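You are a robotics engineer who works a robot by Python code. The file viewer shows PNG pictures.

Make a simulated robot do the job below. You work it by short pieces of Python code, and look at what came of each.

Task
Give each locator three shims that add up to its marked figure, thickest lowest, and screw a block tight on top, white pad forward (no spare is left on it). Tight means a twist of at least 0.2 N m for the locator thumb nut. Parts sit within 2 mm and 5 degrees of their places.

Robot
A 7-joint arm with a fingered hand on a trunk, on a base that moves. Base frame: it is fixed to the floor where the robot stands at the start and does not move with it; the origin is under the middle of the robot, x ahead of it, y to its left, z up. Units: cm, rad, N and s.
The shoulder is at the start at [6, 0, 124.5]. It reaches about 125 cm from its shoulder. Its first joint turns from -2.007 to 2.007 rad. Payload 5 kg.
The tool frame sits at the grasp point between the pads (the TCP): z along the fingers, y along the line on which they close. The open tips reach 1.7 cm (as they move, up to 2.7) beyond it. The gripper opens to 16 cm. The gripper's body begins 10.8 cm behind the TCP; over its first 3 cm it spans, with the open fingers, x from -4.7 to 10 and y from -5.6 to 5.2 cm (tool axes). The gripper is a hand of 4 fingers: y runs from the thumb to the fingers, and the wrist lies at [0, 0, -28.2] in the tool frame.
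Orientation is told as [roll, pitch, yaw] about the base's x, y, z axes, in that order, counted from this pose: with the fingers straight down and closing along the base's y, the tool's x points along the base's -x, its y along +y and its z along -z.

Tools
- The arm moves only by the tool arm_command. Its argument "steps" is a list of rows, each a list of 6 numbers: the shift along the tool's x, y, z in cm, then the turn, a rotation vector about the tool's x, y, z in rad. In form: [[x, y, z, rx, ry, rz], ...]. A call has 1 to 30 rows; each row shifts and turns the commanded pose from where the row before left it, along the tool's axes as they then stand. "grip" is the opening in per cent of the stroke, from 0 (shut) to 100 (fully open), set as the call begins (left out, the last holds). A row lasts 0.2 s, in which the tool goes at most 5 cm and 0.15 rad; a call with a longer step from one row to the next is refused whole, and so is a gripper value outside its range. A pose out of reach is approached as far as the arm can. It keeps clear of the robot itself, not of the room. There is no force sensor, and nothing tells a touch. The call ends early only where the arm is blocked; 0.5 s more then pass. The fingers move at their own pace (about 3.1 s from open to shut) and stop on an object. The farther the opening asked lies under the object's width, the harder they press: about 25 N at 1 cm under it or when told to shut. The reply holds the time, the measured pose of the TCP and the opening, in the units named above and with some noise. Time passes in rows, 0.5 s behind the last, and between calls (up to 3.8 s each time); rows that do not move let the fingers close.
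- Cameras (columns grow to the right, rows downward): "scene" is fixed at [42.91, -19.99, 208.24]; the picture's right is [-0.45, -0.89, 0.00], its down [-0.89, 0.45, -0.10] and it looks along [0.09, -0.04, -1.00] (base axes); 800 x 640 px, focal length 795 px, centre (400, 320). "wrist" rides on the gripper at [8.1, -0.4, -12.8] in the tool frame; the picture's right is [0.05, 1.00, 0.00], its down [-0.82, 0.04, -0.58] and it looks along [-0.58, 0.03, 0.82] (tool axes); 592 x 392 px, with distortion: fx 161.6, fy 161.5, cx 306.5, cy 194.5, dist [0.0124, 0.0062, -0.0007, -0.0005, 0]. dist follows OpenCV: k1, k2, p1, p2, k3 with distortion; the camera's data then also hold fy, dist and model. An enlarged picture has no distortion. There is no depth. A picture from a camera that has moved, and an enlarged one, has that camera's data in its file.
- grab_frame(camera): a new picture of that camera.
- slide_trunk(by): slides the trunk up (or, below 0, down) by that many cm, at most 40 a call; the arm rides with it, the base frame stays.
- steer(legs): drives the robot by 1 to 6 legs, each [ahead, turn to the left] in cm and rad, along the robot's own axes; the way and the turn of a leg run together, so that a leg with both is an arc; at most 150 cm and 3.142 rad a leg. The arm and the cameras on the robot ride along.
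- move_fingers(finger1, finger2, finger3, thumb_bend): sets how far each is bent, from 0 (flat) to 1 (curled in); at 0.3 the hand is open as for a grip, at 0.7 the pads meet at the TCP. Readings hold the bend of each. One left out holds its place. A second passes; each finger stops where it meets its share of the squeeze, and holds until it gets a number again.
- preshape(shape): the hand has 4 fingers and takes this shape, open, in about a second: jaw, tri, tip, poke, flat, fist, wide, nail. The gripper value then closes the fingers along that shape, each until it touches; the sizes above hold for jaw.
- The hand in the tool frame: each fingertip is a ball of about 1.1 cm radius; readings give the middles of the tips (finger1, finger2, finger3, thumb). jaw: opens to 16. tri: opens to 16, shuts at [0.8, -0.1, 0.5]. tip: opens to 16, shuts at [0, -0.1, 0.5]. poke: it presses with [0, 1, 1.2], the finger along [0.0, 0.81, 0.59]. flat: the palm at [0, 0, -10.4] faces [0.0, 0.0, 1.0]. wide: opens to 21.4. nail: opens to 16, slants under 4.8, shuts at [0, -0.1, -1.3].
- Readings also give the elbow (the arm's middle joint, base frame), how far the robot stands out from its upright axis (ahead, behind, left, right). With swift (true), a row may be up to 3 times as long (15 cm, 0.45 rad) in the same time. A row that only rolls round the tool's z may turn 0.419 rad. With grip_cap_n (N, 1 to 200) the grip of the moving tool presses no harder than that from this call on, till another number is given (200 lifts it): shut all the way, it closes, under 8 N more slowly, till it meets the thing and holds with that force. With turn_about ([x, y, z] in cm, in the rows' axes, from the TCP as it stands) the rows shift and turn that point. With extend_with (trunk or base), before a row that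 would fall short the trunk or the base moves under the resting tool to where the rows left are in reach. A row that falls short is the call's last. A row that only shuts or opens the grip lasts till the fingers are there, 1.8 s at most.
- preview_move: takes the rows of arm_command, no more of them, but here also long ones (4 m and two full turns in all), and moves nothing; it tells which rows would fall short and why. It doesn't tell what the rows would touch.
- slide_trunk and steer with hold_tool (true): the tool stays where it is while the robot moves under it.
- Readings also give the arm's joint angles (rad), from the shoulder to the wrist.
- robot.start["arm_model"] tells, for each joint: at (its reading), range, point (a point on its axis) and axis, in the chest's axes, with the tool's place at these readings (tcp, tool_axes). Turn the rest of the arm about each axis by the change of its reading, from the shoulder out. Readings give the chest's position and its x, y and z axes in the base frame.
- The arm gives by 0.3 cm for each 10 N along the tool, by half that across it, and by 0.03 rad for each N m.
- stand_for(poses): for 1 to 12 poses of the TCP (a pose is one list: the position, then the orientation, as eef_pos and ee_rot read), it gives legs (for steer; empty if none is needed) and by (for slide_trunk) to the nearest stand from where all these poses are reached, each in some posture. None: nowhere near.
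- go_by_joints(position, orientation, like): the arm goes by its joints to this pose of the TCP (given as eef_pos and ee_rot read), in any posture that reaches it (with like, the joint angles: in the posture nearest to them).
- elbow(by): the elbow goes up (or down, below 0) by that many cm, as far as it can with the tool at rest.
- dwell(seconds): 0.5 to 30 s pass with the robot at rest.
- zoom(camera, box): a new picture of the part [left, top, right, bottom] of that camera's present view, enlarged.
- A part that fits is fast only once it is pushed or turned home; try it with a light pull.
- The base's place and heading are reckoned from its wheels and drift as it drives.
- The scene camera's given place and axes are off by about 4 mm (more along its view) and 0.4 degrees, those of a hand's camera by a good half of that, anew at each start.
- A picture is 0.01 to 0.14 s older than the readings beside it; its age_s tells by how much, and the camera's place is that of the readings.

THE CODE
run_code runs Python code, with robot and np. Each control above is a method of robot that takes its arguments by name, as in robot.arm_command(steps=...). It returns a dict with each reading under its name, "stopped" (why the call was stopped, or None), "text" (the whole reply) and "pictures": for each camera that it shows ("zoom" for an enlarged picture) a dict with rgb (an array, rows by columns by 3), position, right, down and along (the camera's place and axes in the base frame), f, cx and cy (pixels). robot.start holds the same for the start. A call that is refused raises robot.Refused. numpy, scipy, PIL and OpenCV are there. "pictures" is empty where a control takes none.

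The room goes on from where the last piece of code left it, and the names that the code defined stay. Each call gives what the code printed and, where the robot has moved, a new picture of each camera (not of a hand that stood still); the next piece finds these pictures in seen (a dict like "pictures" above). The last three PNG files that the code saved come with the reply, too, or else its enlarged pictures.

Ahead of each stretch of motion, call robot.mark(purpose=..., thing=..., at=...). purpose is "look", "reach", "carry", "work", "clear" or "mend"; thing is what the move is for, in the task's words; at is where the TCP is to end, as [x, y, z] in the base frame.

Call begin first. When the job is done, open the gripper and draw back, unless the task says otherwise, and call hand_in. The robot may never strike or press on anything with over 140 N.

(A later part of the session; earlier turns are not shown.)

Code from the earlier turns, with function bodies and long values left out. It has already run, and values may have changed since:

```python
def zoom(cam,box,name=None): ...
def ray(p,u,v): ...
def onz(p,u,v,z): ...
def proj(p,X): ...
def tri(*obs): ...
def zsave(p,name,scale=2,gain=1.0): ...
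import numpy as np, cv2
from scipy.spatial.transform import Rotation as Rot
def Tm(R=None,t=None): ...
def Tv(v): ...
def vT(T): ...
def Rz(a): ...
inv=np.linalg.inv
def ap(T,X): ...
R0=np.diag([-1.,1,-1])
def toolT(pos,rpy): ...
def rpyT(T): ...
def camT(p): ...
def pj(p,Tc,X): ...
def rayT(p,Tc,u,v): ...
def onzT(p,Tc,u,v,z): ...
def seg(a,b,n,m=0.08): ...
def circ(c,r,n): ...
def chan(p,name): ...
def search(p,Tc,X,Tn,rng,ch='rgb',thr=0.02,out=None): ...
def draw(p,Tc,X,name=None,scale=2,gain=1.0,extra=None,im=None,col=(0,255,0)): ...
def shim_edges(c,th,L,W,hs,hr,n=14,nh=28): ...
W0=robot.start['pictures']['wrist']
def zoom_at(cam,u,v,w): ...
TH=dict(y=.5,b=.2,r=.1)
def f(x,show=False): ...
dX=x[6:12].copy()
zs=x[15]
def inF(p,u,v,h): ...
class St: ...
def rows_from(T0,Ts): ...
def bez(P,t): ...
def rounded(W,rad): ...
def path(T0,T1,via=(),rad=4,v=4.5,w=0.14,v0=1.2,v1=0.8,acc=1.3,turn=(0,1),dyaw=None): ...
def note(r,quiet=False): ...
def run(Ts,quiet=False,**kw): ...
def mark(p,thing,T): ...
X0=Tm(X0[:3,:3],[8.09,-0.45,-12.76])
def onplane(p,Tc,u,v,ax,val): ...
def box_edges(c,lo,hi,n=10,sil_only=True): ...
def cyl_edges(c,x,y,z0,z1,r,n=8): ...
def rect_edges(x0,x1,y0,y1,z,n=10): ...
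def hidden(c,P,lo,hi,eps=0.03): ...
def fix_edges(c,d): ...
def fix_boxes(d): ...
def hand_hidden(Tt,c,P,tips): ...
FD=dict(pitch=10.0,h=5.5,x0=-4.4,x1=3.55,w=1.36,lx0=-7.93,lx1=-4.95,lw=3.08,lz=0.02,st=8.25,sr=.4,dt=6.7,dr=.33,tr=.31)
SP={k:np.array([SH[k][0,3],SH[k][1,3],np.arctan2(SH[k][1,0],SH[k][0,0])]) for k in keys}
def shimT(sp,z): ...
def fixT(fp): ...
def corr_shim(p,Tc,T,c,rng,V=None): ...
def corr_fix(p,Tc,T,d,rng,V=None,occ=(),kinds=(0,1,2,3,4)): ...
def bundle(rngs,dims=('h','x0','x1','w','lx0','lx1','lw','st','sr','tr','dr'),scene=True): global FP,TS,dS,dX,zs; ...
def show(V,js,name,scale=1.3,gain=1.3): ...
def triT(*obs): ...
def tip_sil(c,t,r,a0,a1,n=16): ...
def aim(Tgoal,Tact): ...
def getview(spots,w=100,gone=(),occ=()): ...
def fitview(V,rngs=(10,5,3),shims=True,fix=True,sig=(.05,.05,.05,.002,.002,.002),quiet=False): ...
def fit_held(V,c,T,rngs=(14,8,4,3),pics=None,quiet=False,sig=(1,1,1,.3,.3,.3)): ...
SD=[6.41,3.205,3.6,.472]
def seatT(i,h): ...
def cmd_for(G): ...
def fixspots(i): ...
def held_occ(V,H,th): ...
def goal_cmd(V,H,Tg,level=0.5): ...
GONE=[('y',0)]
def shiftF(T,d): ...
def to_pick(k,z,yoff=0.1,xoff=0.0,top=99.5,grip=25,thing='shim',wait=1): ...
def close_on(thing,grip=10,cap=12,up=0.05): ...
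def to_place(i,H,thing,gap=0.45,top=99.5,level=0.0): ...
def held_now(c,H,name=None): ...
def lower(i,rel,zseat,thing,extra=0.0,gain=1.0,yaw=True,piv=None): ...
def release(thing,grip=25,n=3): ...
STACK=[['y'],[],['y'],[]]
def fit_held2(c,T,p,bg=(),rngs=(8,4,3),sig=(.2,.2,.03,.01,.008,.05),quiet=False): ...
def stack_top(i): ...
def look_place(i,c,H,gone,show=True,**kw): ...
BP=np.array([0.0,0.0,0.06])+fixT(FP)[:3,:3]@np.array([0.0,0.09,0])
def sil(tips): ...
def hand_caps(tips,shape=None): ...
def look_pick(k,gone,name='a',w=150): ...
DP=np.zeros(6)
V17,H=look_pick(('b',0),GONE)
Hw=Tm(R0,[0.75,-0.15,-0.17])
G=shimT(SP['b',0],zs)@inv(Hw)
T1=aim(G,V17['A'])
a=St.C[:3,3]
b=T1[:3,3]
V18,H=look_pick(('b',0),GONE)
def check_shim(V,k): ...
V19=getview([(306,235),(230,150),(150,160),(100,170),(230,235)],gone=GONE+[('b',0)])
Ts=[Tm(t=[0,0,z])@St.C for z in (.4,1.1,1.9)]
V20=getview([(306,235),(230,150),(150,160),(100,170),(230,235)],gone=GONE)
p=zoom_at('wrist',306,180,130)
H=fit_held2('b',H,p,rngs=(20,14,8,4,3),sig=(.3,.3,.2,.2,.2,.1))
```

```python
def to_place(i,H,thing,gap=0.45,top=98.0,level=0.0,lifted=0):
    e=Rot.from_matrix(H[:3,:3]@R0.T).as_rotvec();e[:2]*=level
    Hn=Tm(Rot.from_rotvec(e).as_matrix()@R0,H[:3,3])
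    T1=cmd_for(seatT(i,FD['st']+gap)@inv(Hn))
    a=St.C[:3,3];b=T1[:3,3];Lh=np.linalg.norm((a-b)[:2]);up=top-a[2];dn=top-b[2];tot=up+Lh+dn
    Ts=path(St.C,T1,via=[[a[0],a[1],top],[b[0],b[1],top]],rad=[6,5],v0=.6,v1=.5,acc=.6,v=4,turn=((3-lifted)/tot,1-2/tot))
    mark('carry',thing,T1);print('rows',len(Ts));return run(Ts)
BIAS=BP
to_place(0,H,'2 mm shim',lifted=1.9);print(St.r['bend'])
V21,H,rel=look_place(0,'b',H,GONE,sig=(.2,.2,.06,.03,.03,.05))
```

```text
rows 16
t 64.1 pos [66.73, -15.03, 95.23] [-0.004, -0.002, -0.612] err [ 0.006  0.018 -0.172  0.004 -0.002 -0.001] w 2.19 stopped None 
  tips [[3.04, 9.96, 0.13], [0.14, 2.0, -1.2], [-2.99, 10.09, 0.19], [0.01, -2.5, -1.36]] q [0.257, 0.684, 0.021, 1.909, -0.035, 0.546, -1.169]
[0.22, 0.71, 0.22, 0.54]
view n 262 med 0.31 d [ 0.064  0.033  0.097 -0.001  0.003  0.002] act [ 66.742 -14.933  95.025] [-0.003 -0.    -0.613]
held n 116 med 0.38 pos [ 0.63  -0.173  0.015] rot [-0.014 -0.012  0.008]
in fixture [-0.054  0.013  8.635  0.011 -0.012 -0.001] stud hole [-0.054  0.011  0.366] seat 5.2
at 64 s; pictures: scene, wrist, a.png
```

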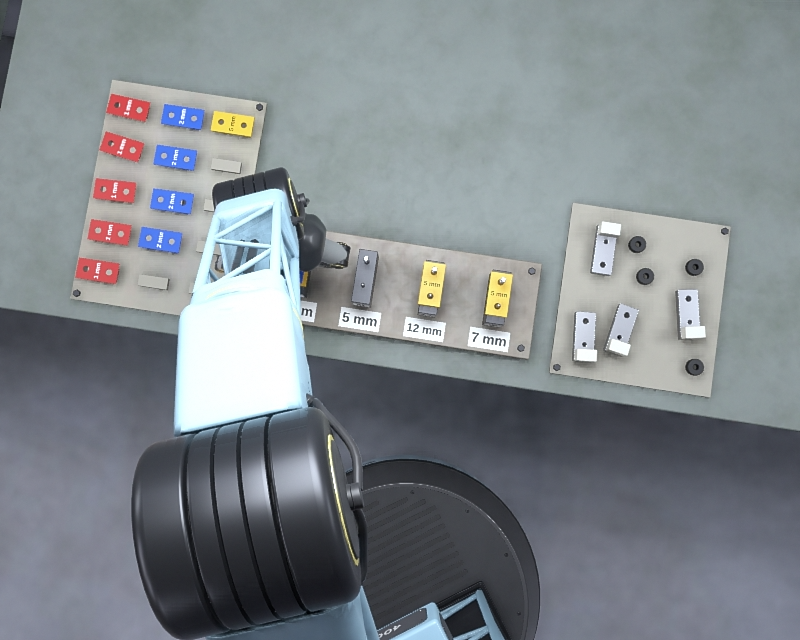

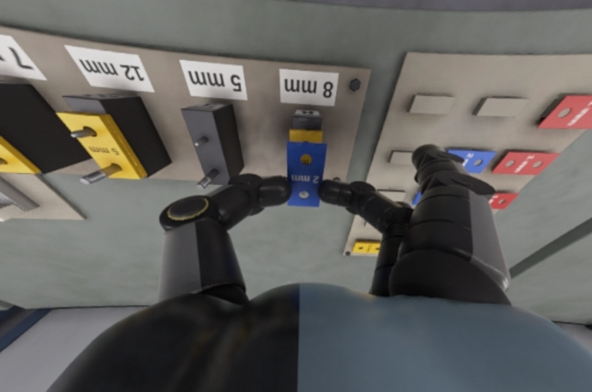

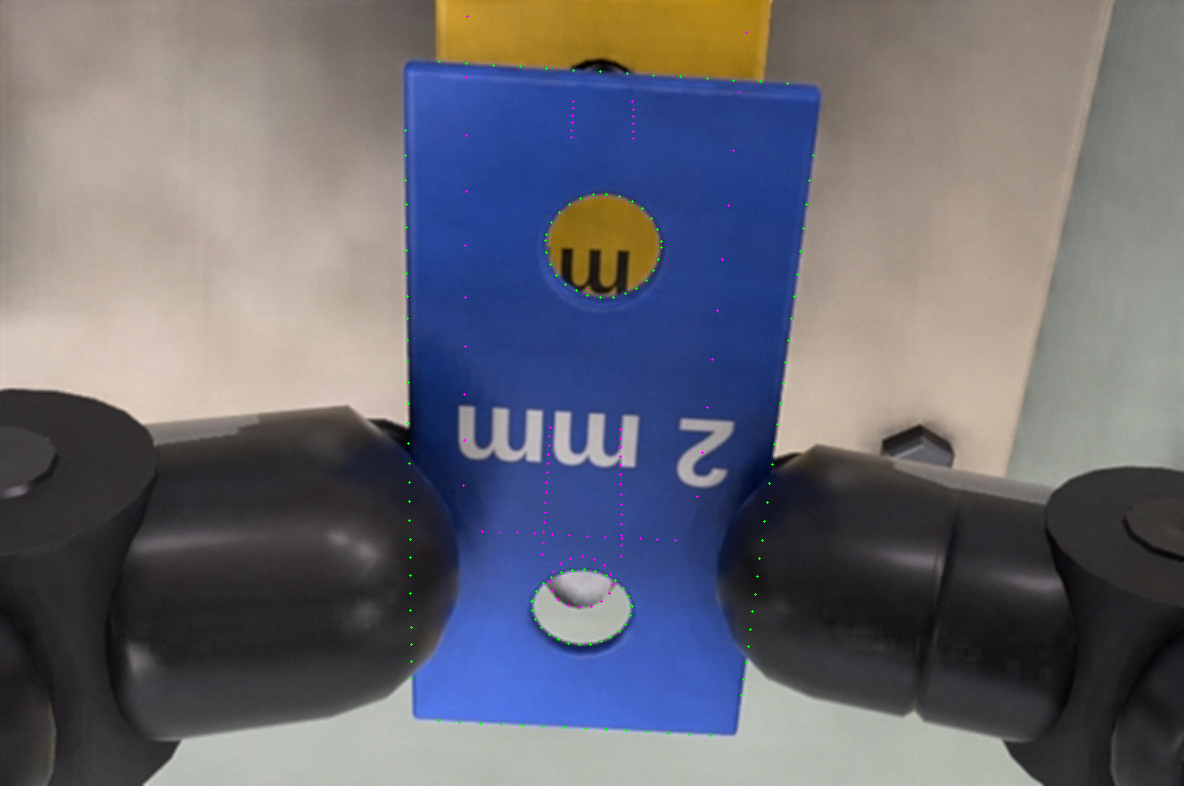

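```python
lower(0,rel,stack_top(0)+0.2,'2 mm shim')
V22,H2,rel=look_place(0,'b',H,GONE,sig=(.2,.2,.1,.05,.05,.05))
```

```text
t 66.1 pos [66.78, -15.16, 92.95] [-0.006, -0.009, -0.613] err [-0.057 -0.046 -1.127  0.006 -0.009  0.   ] w 2.74 stopped None 
  tips [[3.04, 9.96, 0.13], [-0.06, 2.08, -1.51], [-2.99, 10.09, 0.19], [0.01, -2.62, -1.56]] q [0.255, 0.723, 0.017, 1.906, -0.04, 0.506, -1.164]
view n 270 med 0.24 d [ 0.143  0.1   -0.009  0.     0.002 -0.001] act [ 66.864 -15.069  92.906] [-0.004 -0.009 -0.614]
held n 82 med 0.18 pos [ 0.638 -0.159 -0.167] rot [-0.023 -0.073  0.009]
in fixture [ 0.115 -0.011  6.692  0.018 -0.082 -0.003] stud hole [ 0.109 -0.018 -1.451] seat 5.2
at 66 s; pictures: scene, wrist, a.png
```

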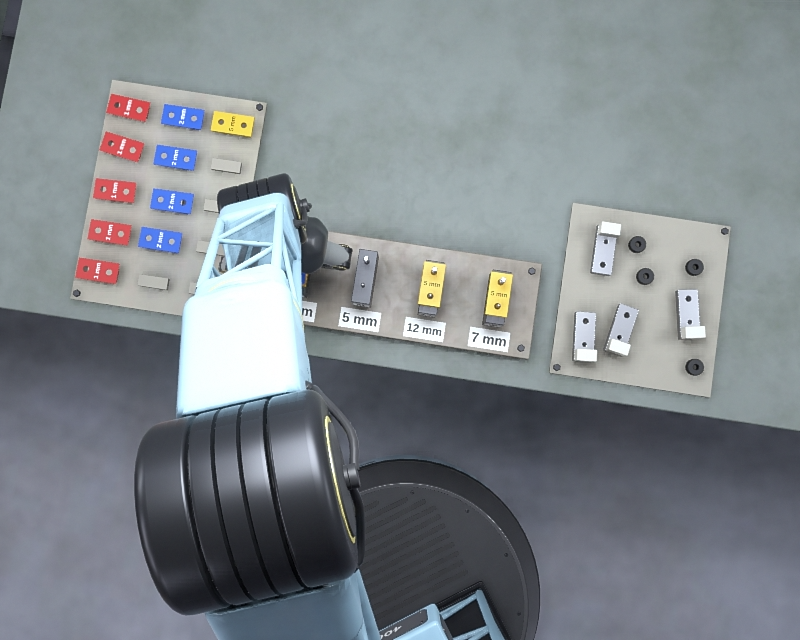

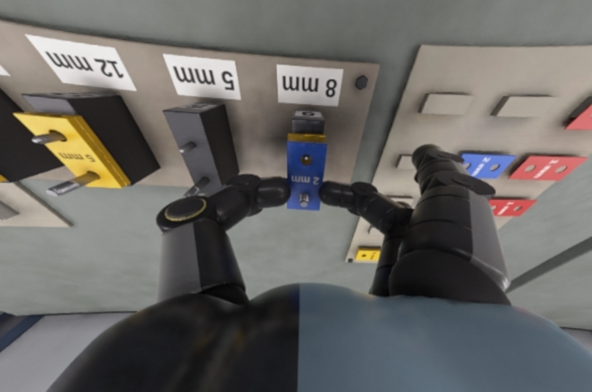

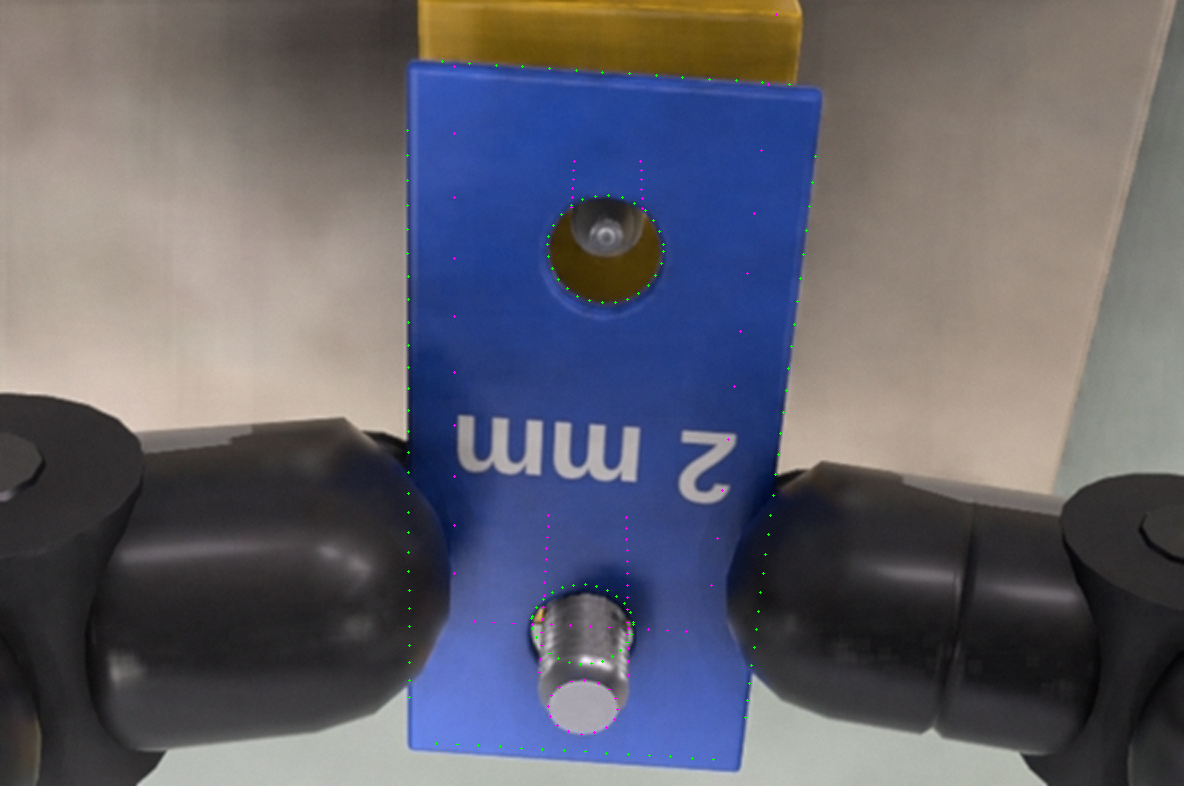

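```python
Ts=[Tm(t=[0,0,z])@St.C for z in (.8,1.4,1.7)]
mark('mend','2 mm shim',Ts[-1]);run(Ts)
V23,H2,rel=look_place(0,'b',H,GONE,sig=(.2,.2,.1,.05,.05,.05))
q=zoom_at('wrist',205,175,100);zsave(q,'b',2,1.8)
```

```text
t 67.2 pos [66.7, -15.15, 93.54] [-0.005, -0.004, -0.611] err [ 0.015 -0.084 -0.017  0.005 -0.004 -0.002] w 2.21 stopped None 
  tips [[3.04, 9.96, 0.13], [-0.04, 2.04, -1.32], [-2.99, 10.09, 0.19], [-0.01, -2.5, -1.46]] q [0.251, 0.71, 0.012, 1.908, -0.026, 0.524, -1.178]
view n 283 med 0.26 d [ 0.167  0.028  0.088 -0.     0.001  0.   ] act [ 66.799 -15.015  93.51 ] [-0.004 -0.001 -0.613]
held n 107 med 0.26 pos [ 0.641 -0.185  0.012] rot [-0.02  -0.02   0.007]
in fixture [ 0.03  -0.032  7.122  0.016 -0.021 -0.   ] stud hole [ 0.029 -0.032 -1.13 ] seat 5.2
at 67 s; pictures: scene, wrist, a.png, b.png
```

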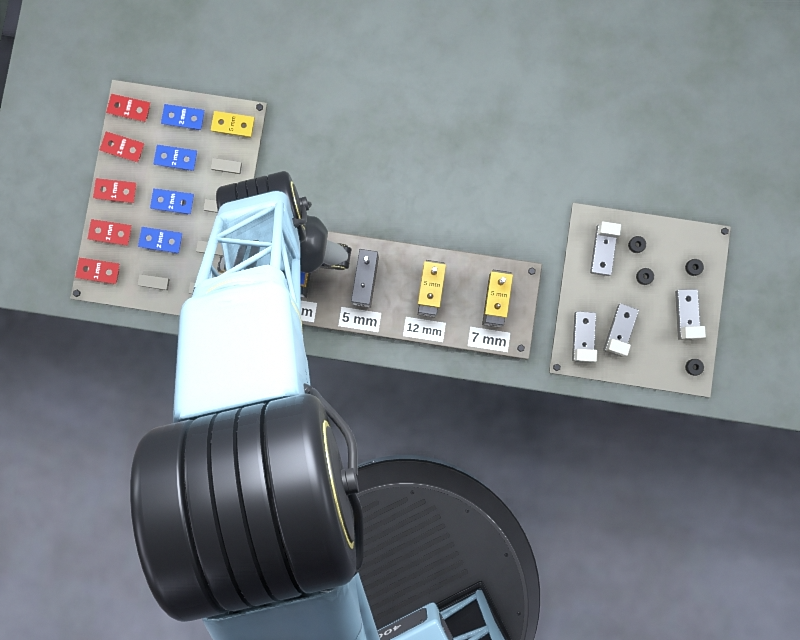

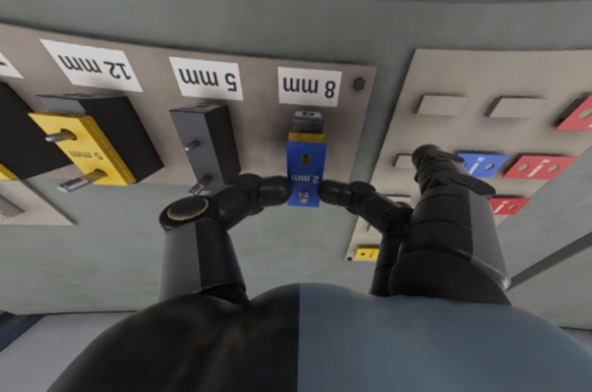

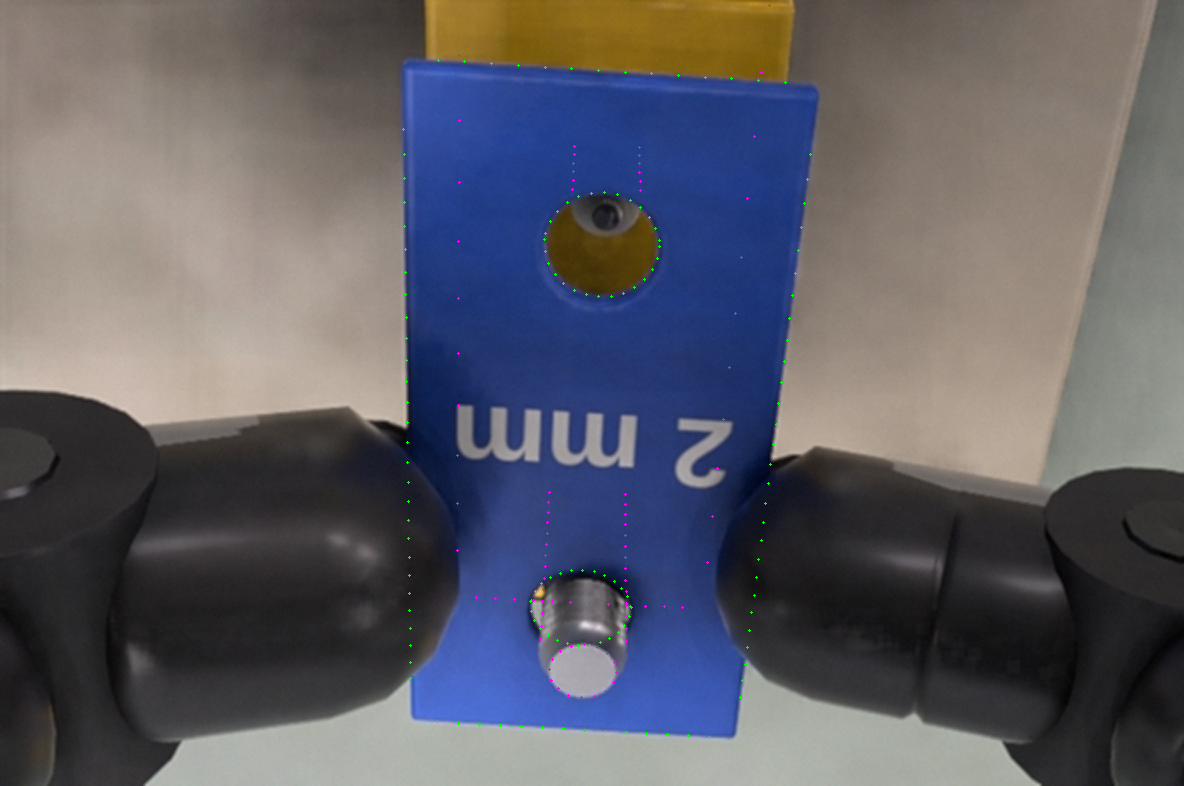

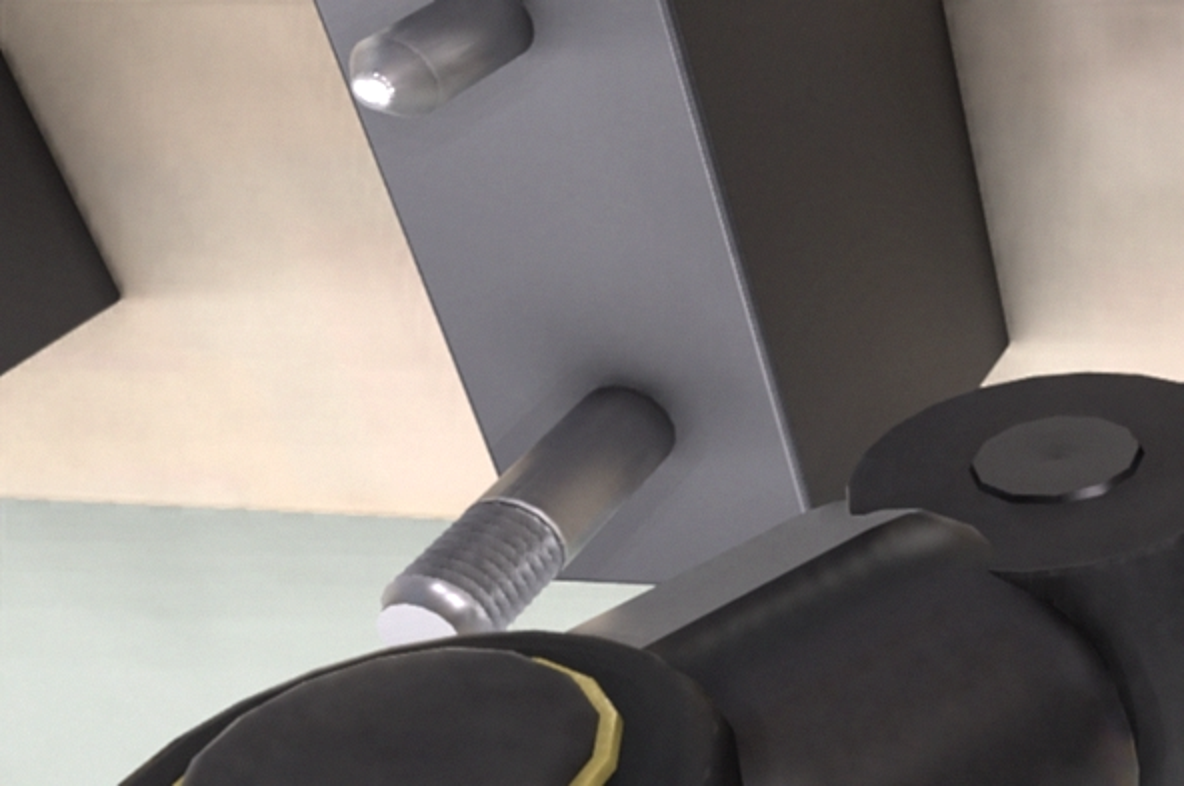

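```python
e=vT(rel)
Ts=[shiftF(St.C,[-e[0],-e[1]*1.3,-z]) for z in (.05,.2,.4,.6)]
mark('carry','2 mm shim',Ts[-1]);run(Ts)
V24,H2,rel=look_place(0,'b',H,GONE,sig=(.2,.2,.1,.05,.05,.05))
```

```text
t 68.3 pos [66.74, -15.3, 93.11] [-0.005, -0.002, -0.611] err [-0.134 -0.225 -0.187  0.005 -0.002 -0.002] w 2.21 stopped None 
  tips [[3.04, 9.96, 0.13], [-0.04, 2.04, -1.32], [-2.99, 10.09, 0.19], [-0.01, -2.5, -1.46]] q [0.251, 0.719, 0.012, 1.906, -0.028, 0.517, -1.178]
view n 277 med 0.29 d [ 0.09   0.034  0.046 -0.001  0.002 -0.001] act [ 66.806 -15.046  92.981] [-0.005 -0.001 -0.613]
held n 108 med 0.33 pos [ 0.642 -0.184  0.011] rot [-0.021 -0.021  0.006]
in fixture [ 0.052 -0.052  6.595  0.017 -0.022  0.   ] stud hole [ 0.052 -0.052 -1.656] seat 5.2
at 68 s; pictures: scene, wrist, a.png
```

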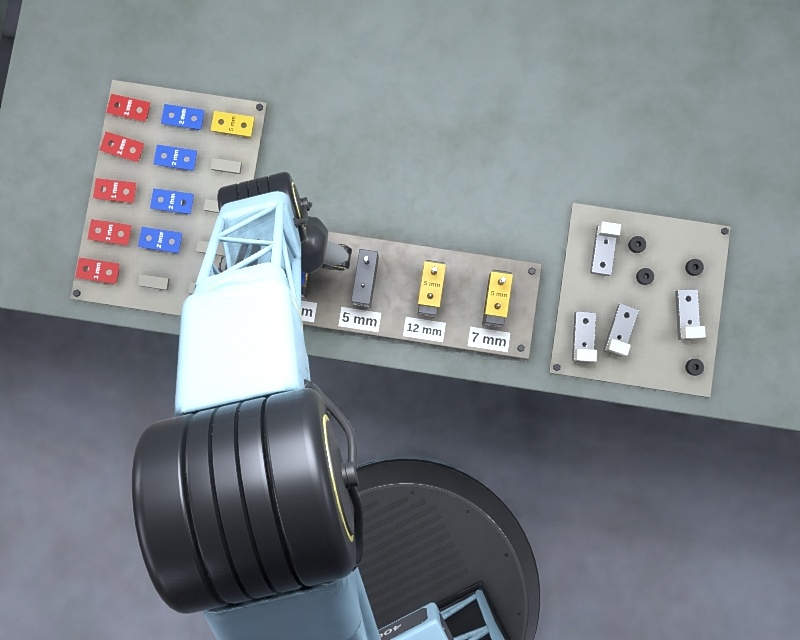

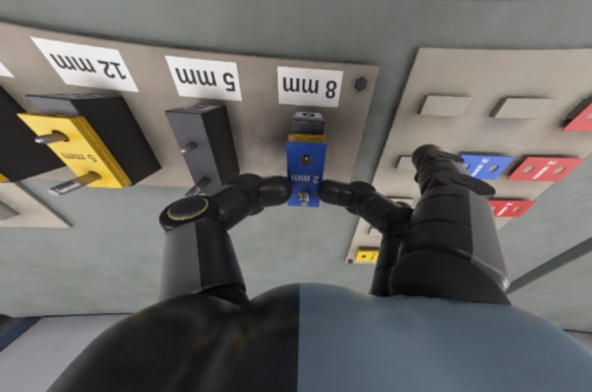

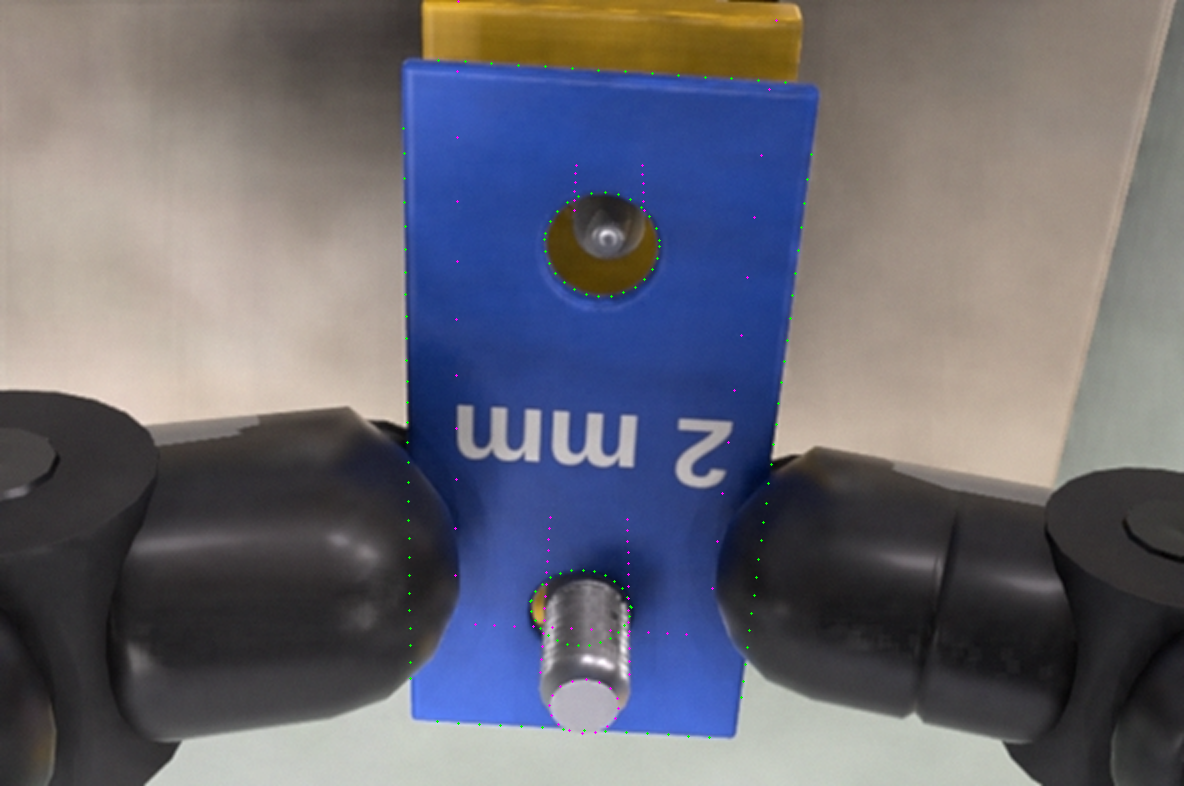

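```python
e=vT(rel);L=e[2]-(stack_top(0)+0.2)
Ts=[shiftF(St.C,[-0.05,0.05,-L*s]) for s in (.15,.45,.78,1)]
mark('carry','2 mm shim',Ts[-1]);run(Ts)
V25,H2,rel=look_place(0,'b',H,GONE,sig=(.2,.2,.1,.05,.05,.05))
```

```text
t 69.5 pos [66.83, -15.0, 91.82] [-0.005, -0.002, -0.611] err [-0.084  0.022 -0.093  0.005 -0.002 -0.002] w 2.2 stopped None 
  tips [[3.04, 9.96, 0.13], [-0.04, 2.04, -1.32], [-2.99, 10.09, 0.19], [-0.01, -2.5, -1.46]] q [0.251, 0.74, 0.012, 1.904, -0.028, 0.496, -1.175]
view n 246 med 0.27 d [ 0.107  0.044  0.14  -0.001  0.001  0.001] act [ 66.797 -14.952  91.735] [-0.005 -0.001 -0.613]
held n 98 med 0.18 pos [ 0.641 -0.185  0.007] rot [-0.02  -0.019  0.007]
in fixture [-0.008  0.019  5.352  0.016 -0.02  -0.001] stud hole [-0.009  0.016 -2.902] seat 5.2
at 70 s; pictures: scene, wrist, a.png
```

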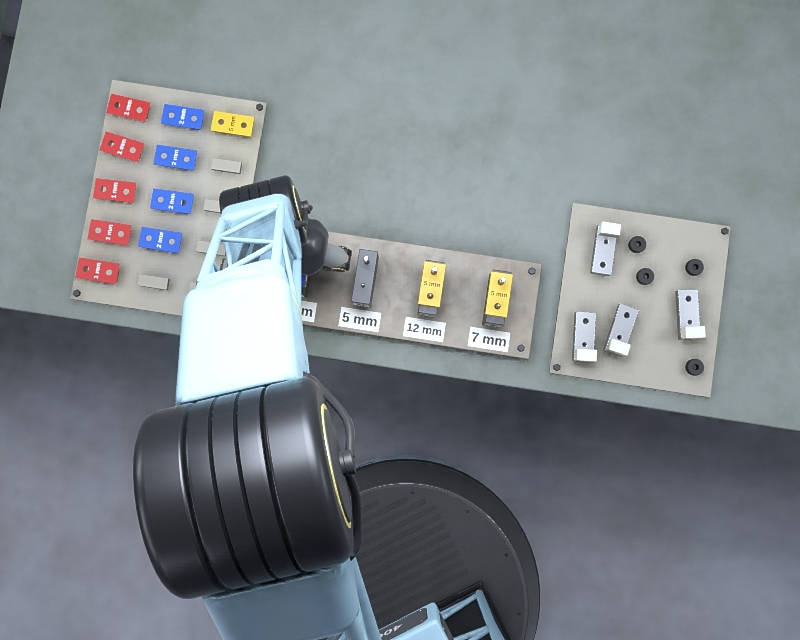

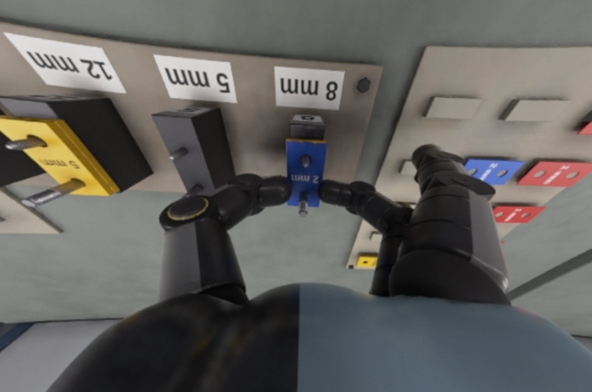

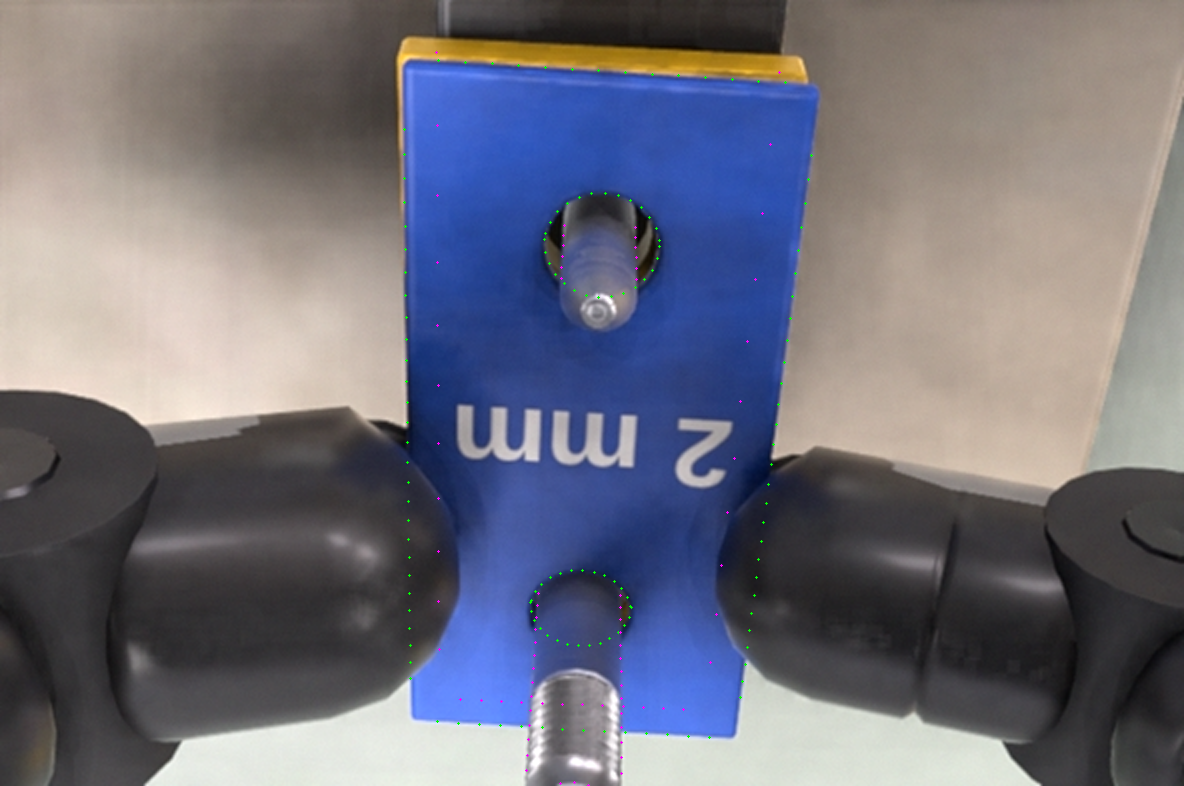

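```python
T1=shiftF(St.C,[0,0,-0.05]);mark('clear','2 mm shim',Tm(t=[0,0,5])@T1)
run([T1,T1],grip=24);print(St.r['bend'])
run([T1]) if St.r['width']<3.3 else None
print(St.r['bend'])
V26,H2,rel=look_place(0,'b',H@Tm(t=[0,0,-.08]),GONE,sig=(.2,.2,.1,.05,.05,.05))
```

```text
t 71.2 pos [66.82, -14.99, 91.84] [-0.005, -0.002, -0.611] err [-0.071  0.024 -0.163  0.005 -0.002 -0.002] w 3.82 stopped None 
  tips [[2.97, 12.41, -1.33], [-0.07, 2.91, -1.24], [-3.01, 12.2, -1.19], [0.02, -3.29, -1.47]] q [0.251, 0.74, 0.012, 1.906, -0.028, 0.496, -1.175]
[0.02, 0.65, 0.03, 0.5]
[0.02, 0.65, 0.03, 0.5]
view n 250 med 0.28 d [ 0.097  0.055  0.155 -0.001  0.002  0.001] act [ 66.803 -14.939  91.741] [-0.004 -0.001 -0.613]
held n 125 med 0.23 pos [ 0.642 -0.19   0.171] rot [-0.002 -0.003  0.003]
in fixture [-0.012  0.027  5.194 -0.002 -0.004  0.003] stud hole [-0.012  0.033 -3.089] seat 5.2
at 71 s; pictures: scene, wrist, a.png
```

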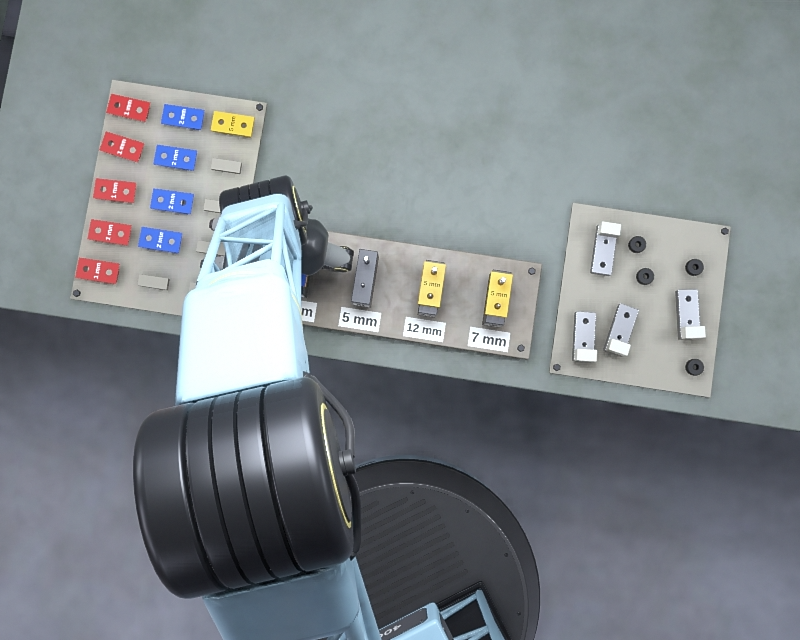

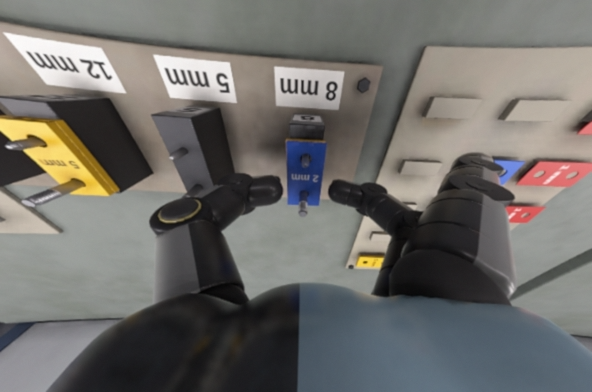

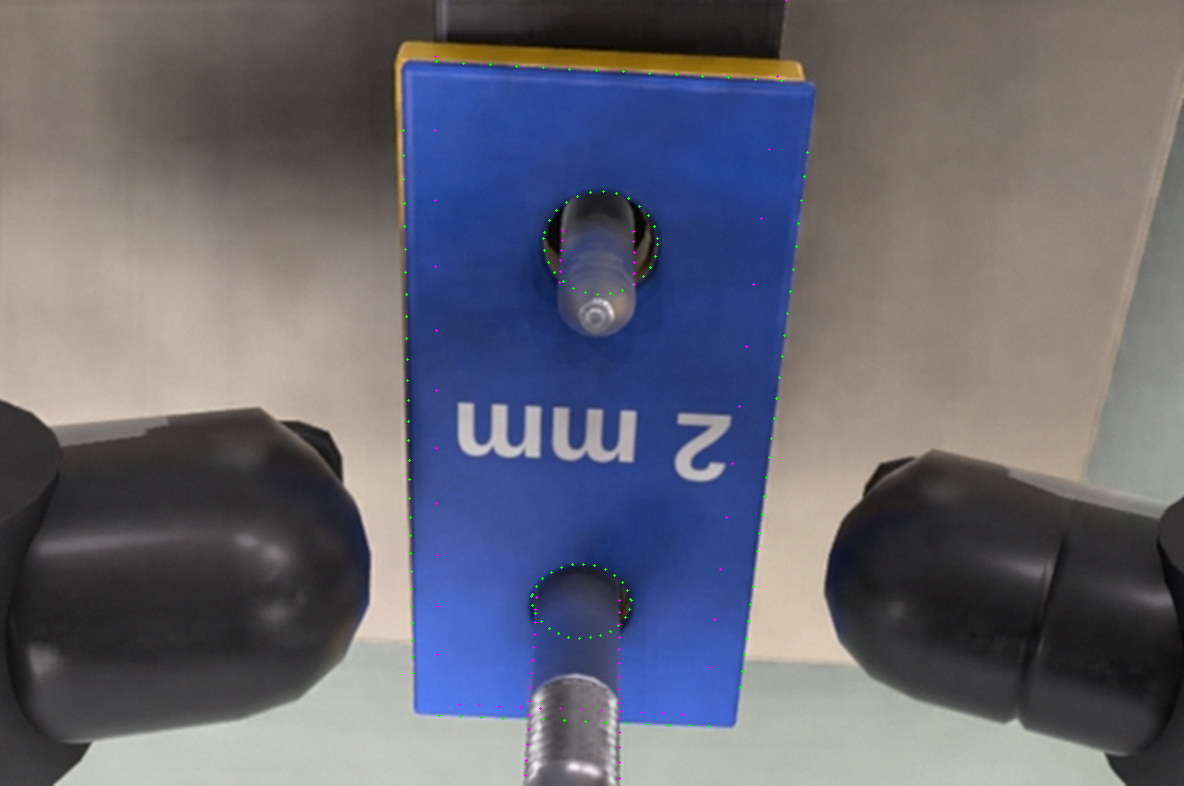

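```python
STACK[0].append('b')
def to_pick2(k,thing,hw=(0.72,-0.15,-0.15),top=97.5,grip=19,roll=0.0,bias=(0,0,0.06),rise=3.5):
    Hw=Tm(Rot.from_rotvec([roll,0,0]).as_matrix()@R0,hw);G=shimT(SP[k],zs)@inv(Hw);T1=Tm(G[:3,:3],G[:3,3]-np.array(bias))
    a=St.C[:3,3];b=T1[:3,3];Lh=np.linalg.norm((a-b)[:2]);up=top-a[2];dn=top-b[2];tot=up+Lh+dn
    Ts=path(St.C,T1,via=[[a[0],a[1],top],[b[0],b[1],top]],rad=[max(up-rise,1.5),7],v0=.9,v1=.35,acc=.7,turn=((rise+.7)/tot,1-3/tot))
    mark('reach',thing,T1);print('rows',len(Ts))
    return run(Ts,grip=grip)
to_pick2(('b',1),'2 mm shim',grip=19.5);print(St.r['bend'])
V27,H=look_pick(('b',1),GONE);check_shim(V27,('b',2))
```

```text
rows 17
t 75.1 pos [80.43, 3.57, 86.23] [-0.003, 0.003, 0.948] err [ 0.011 -0.053 -0.237  0.003  0.003  0.003] w 3.1 stopped None 
  tips [[3.06, 12.49, -1.45], [0.0, 2.6, -1.2], [-2.91, 12.46, -1.51], [-0.02, -2.85, -1.4]] q [0.176, 1.009, 0.337, 1.531, -0.469, 0.682, -2.136]
[0.02, 0.67, 0.01, 0.52]
view n 632 med 0.4 d [ 0.033  0.089  0.045 -0.     0.001 -0.001] act [80.463  3.582 86.09 ] [-0.003  0.006  0.948]
held n 138 med 0.15 pos [ 0.723 -0.079 -0.081] rot [-0.003 -0.007 -0.001]
('b', 2) moved [ 0.034 -0.079 -0.116  0.017 -0.008  0.005]
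at 75 s; pictures: scene, wrist, a.png
```

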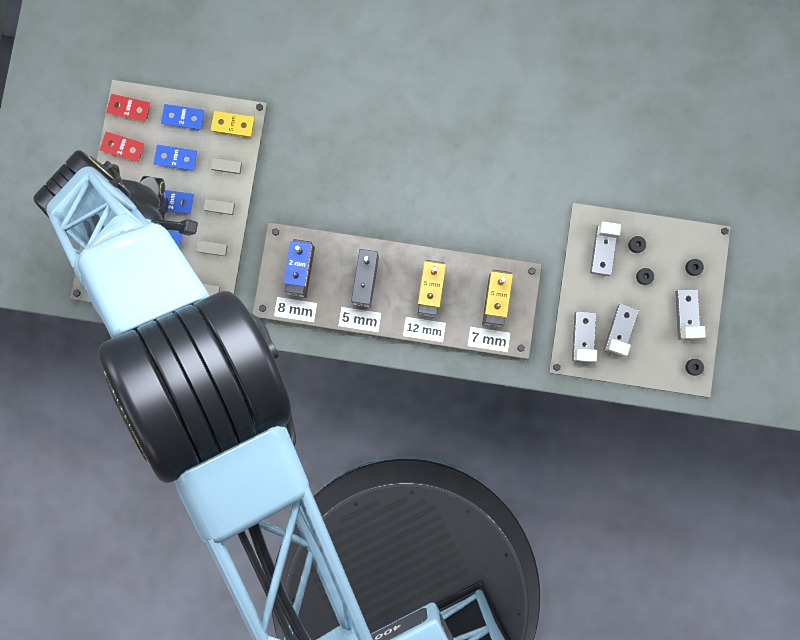

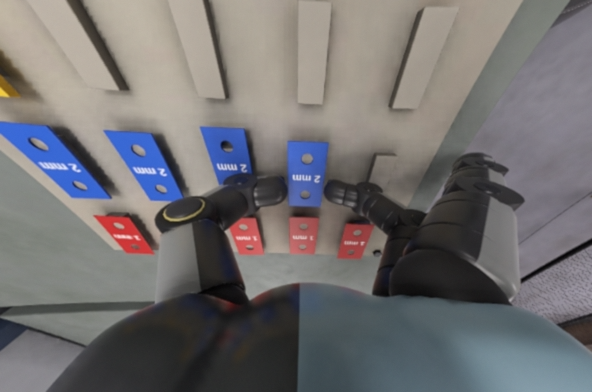

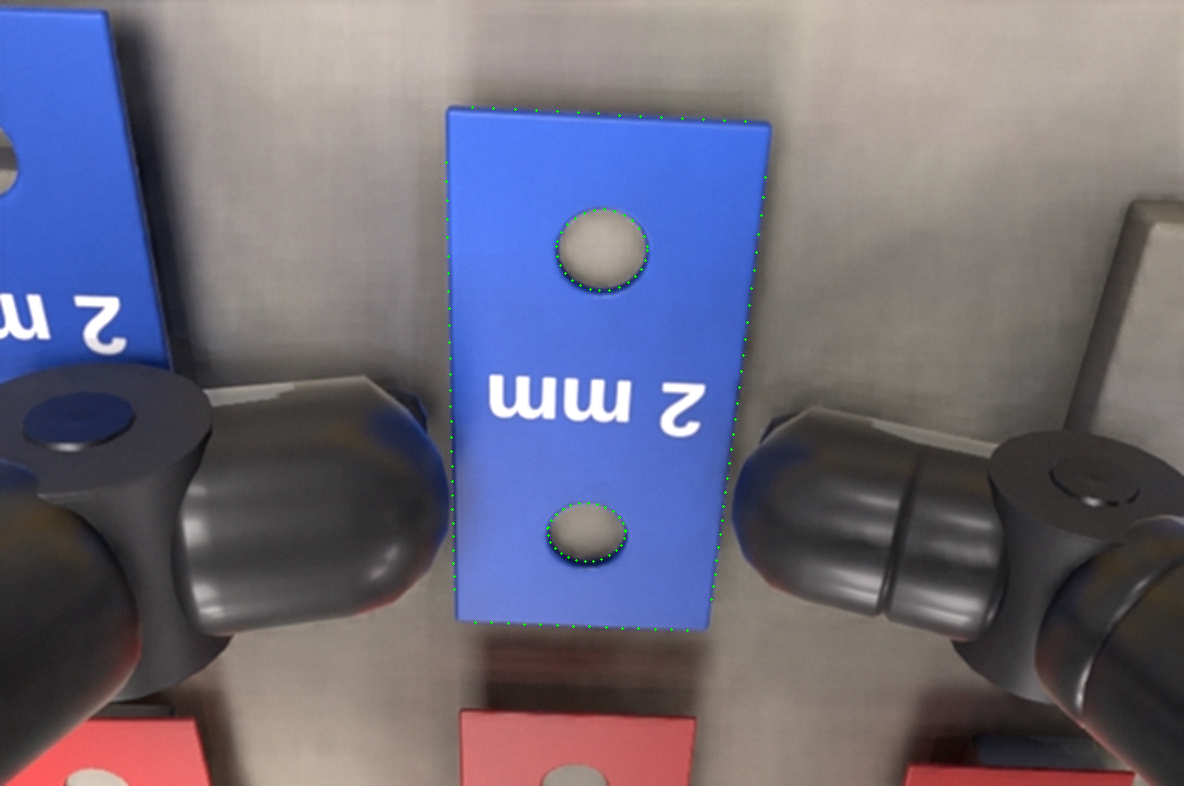

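```python
def after_close(k,H):
    V=getview([(306,235),(230,150),(150,160),(100,170),(230,235),(400,230)],gone=GONE+[k]);fitview(V,sig=(.2,.2,.2,.003,.003,.003))
    p=zoom_at('wrist',306,178,130);H=fit_held2(k[0],H,p,rngs=(20,14,8,4,3),sig=(.3,.3,.2,.1,.1,.1))
    print('moved',vT(inv(shimT(SP[k],zs))@V['A']@H),St.r['bend'])
    draw(p,X0@Tv(dX),ap(H,shim_edges(ap(inv(H),X0[:3,3]),TH[k[0]],*SD)[0]),'a',2,1.5);return H
close_on('2 mm shim',grip=11,cap=6,up=-0.08)
H=after_close(('b',1),H)
```

```text
t 76.4 pos [80.44, 3.61, 86.27] [-0.001, 0.004, 0.949] err [-0.027 -0.038 -0.357  0.001  0.004  0.002] w 2.29 stopped None 
  tips [[2.98, 10.97, -0.36], [-0.02, 1.94, -1.21], [-3.01, 11.1, -0.36], [-0.01, -2.47, -1.42]] q [0.176, 1.009, 0.339, 1.531, -0.468, 0.684, -2.136]
view n 715 med 0.36 d [ 0.039  0.071  0.055  0.001 -0.    -0.001] act [80.485  3.603 86.125] [-0.004  0.004  0.949]
held n 119 med 0.24 pos [ 0.735 -0.2   -0.016] rot [-0.002 -0.008  0.002]
moved [ 0.033 -0.126 -0.058 -0.001 -0.003 -0.004] [0.14, 0.71, 0.14, 0.54]
at 76 s; pictures: scene, wrist, a.png
```

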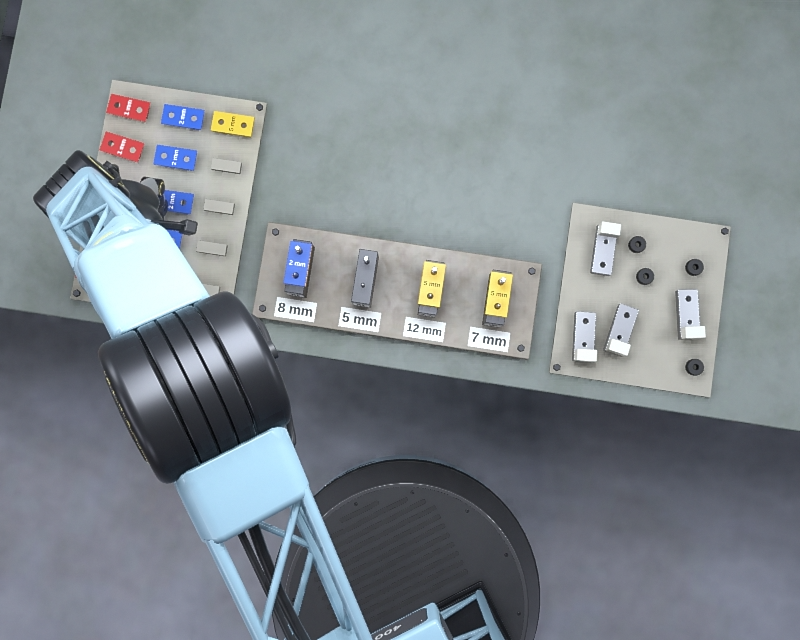

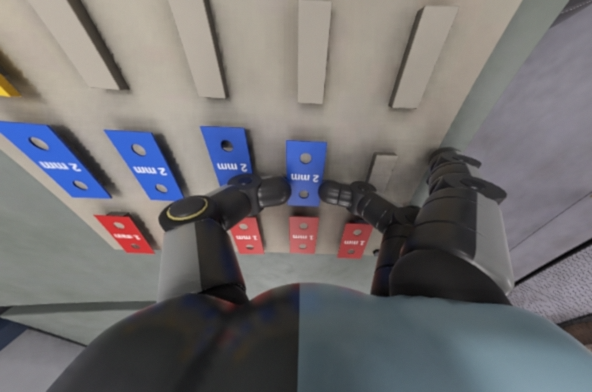

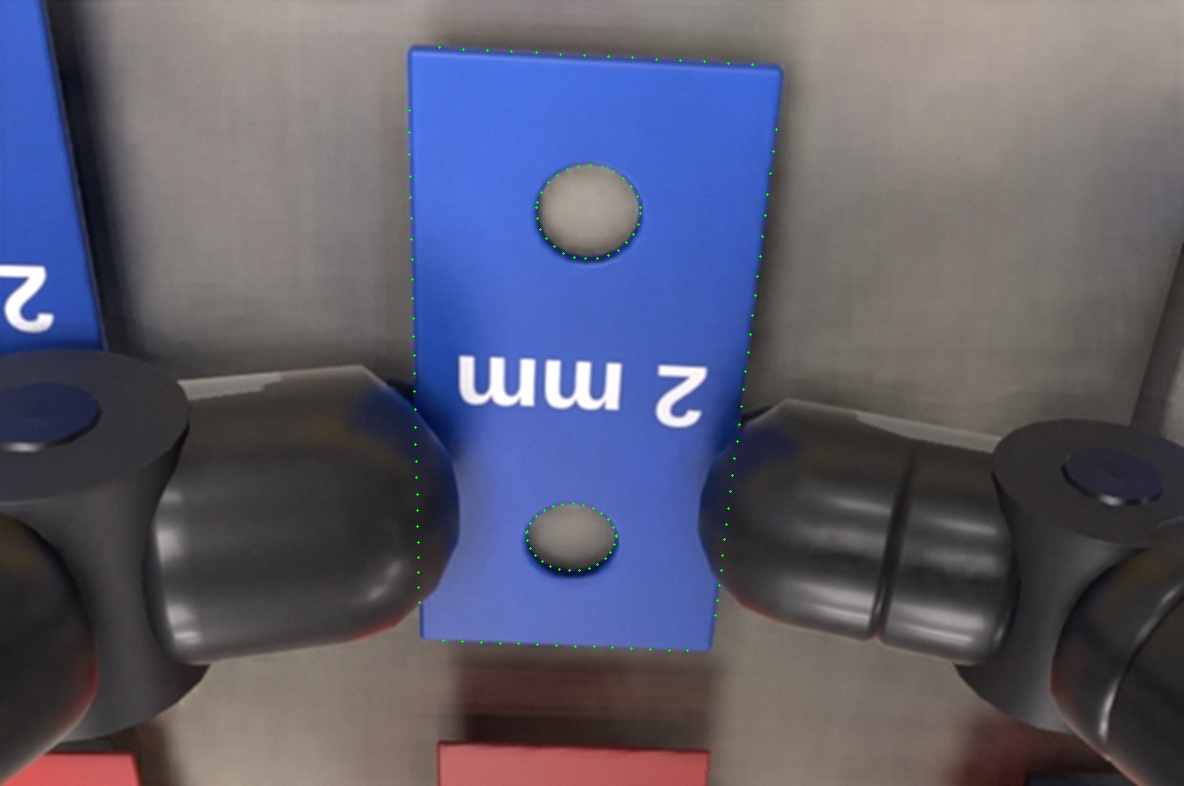

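```python
mark('reach','2 mm shim',St.C)
r=robot.move_fingers(finger1=0.0,finger3=0.0);note(r);print(r['shape'],r['bend'])
H=after_close(('b',1),H)
```

```text
t 77.4 pos [80.45, 3.6, 86.28] [-0.001, 0.004, 0.947] err [-0.025 -0.052 -0.367  0.001  0.004  0.004] w 13.08 stopped None 
  tips [[3.04, 11.81, -1.01], [0.07, 2.09, -1.23], [-2.96, 11.72, -1.01], [-0.01, -2.47, -1.42]] q [0.176, 1.009, 0.339, 1.531, -0.468, 0.684, -2.136]
fingers [0.08, 0.71, 0.08, 0.54]
view n 723 med 0.35 d [ 0.044  0.094  0.052  0.    -0.    -0.001] act [80.483  3.608 86.128] [-0.003  0.004  0.948]
held n 121 med 0.23 pos [ 0.736 -0.187 -0.013] rot [ 0.003 -0.007  0.002]
moved [ 0.034 -0.109 -0.058 -0.006 -0.003 -0.005] [0.08, 0.71, 0.08, 0.54]
at 77 s; pictures: scene, wrist, a.png
```

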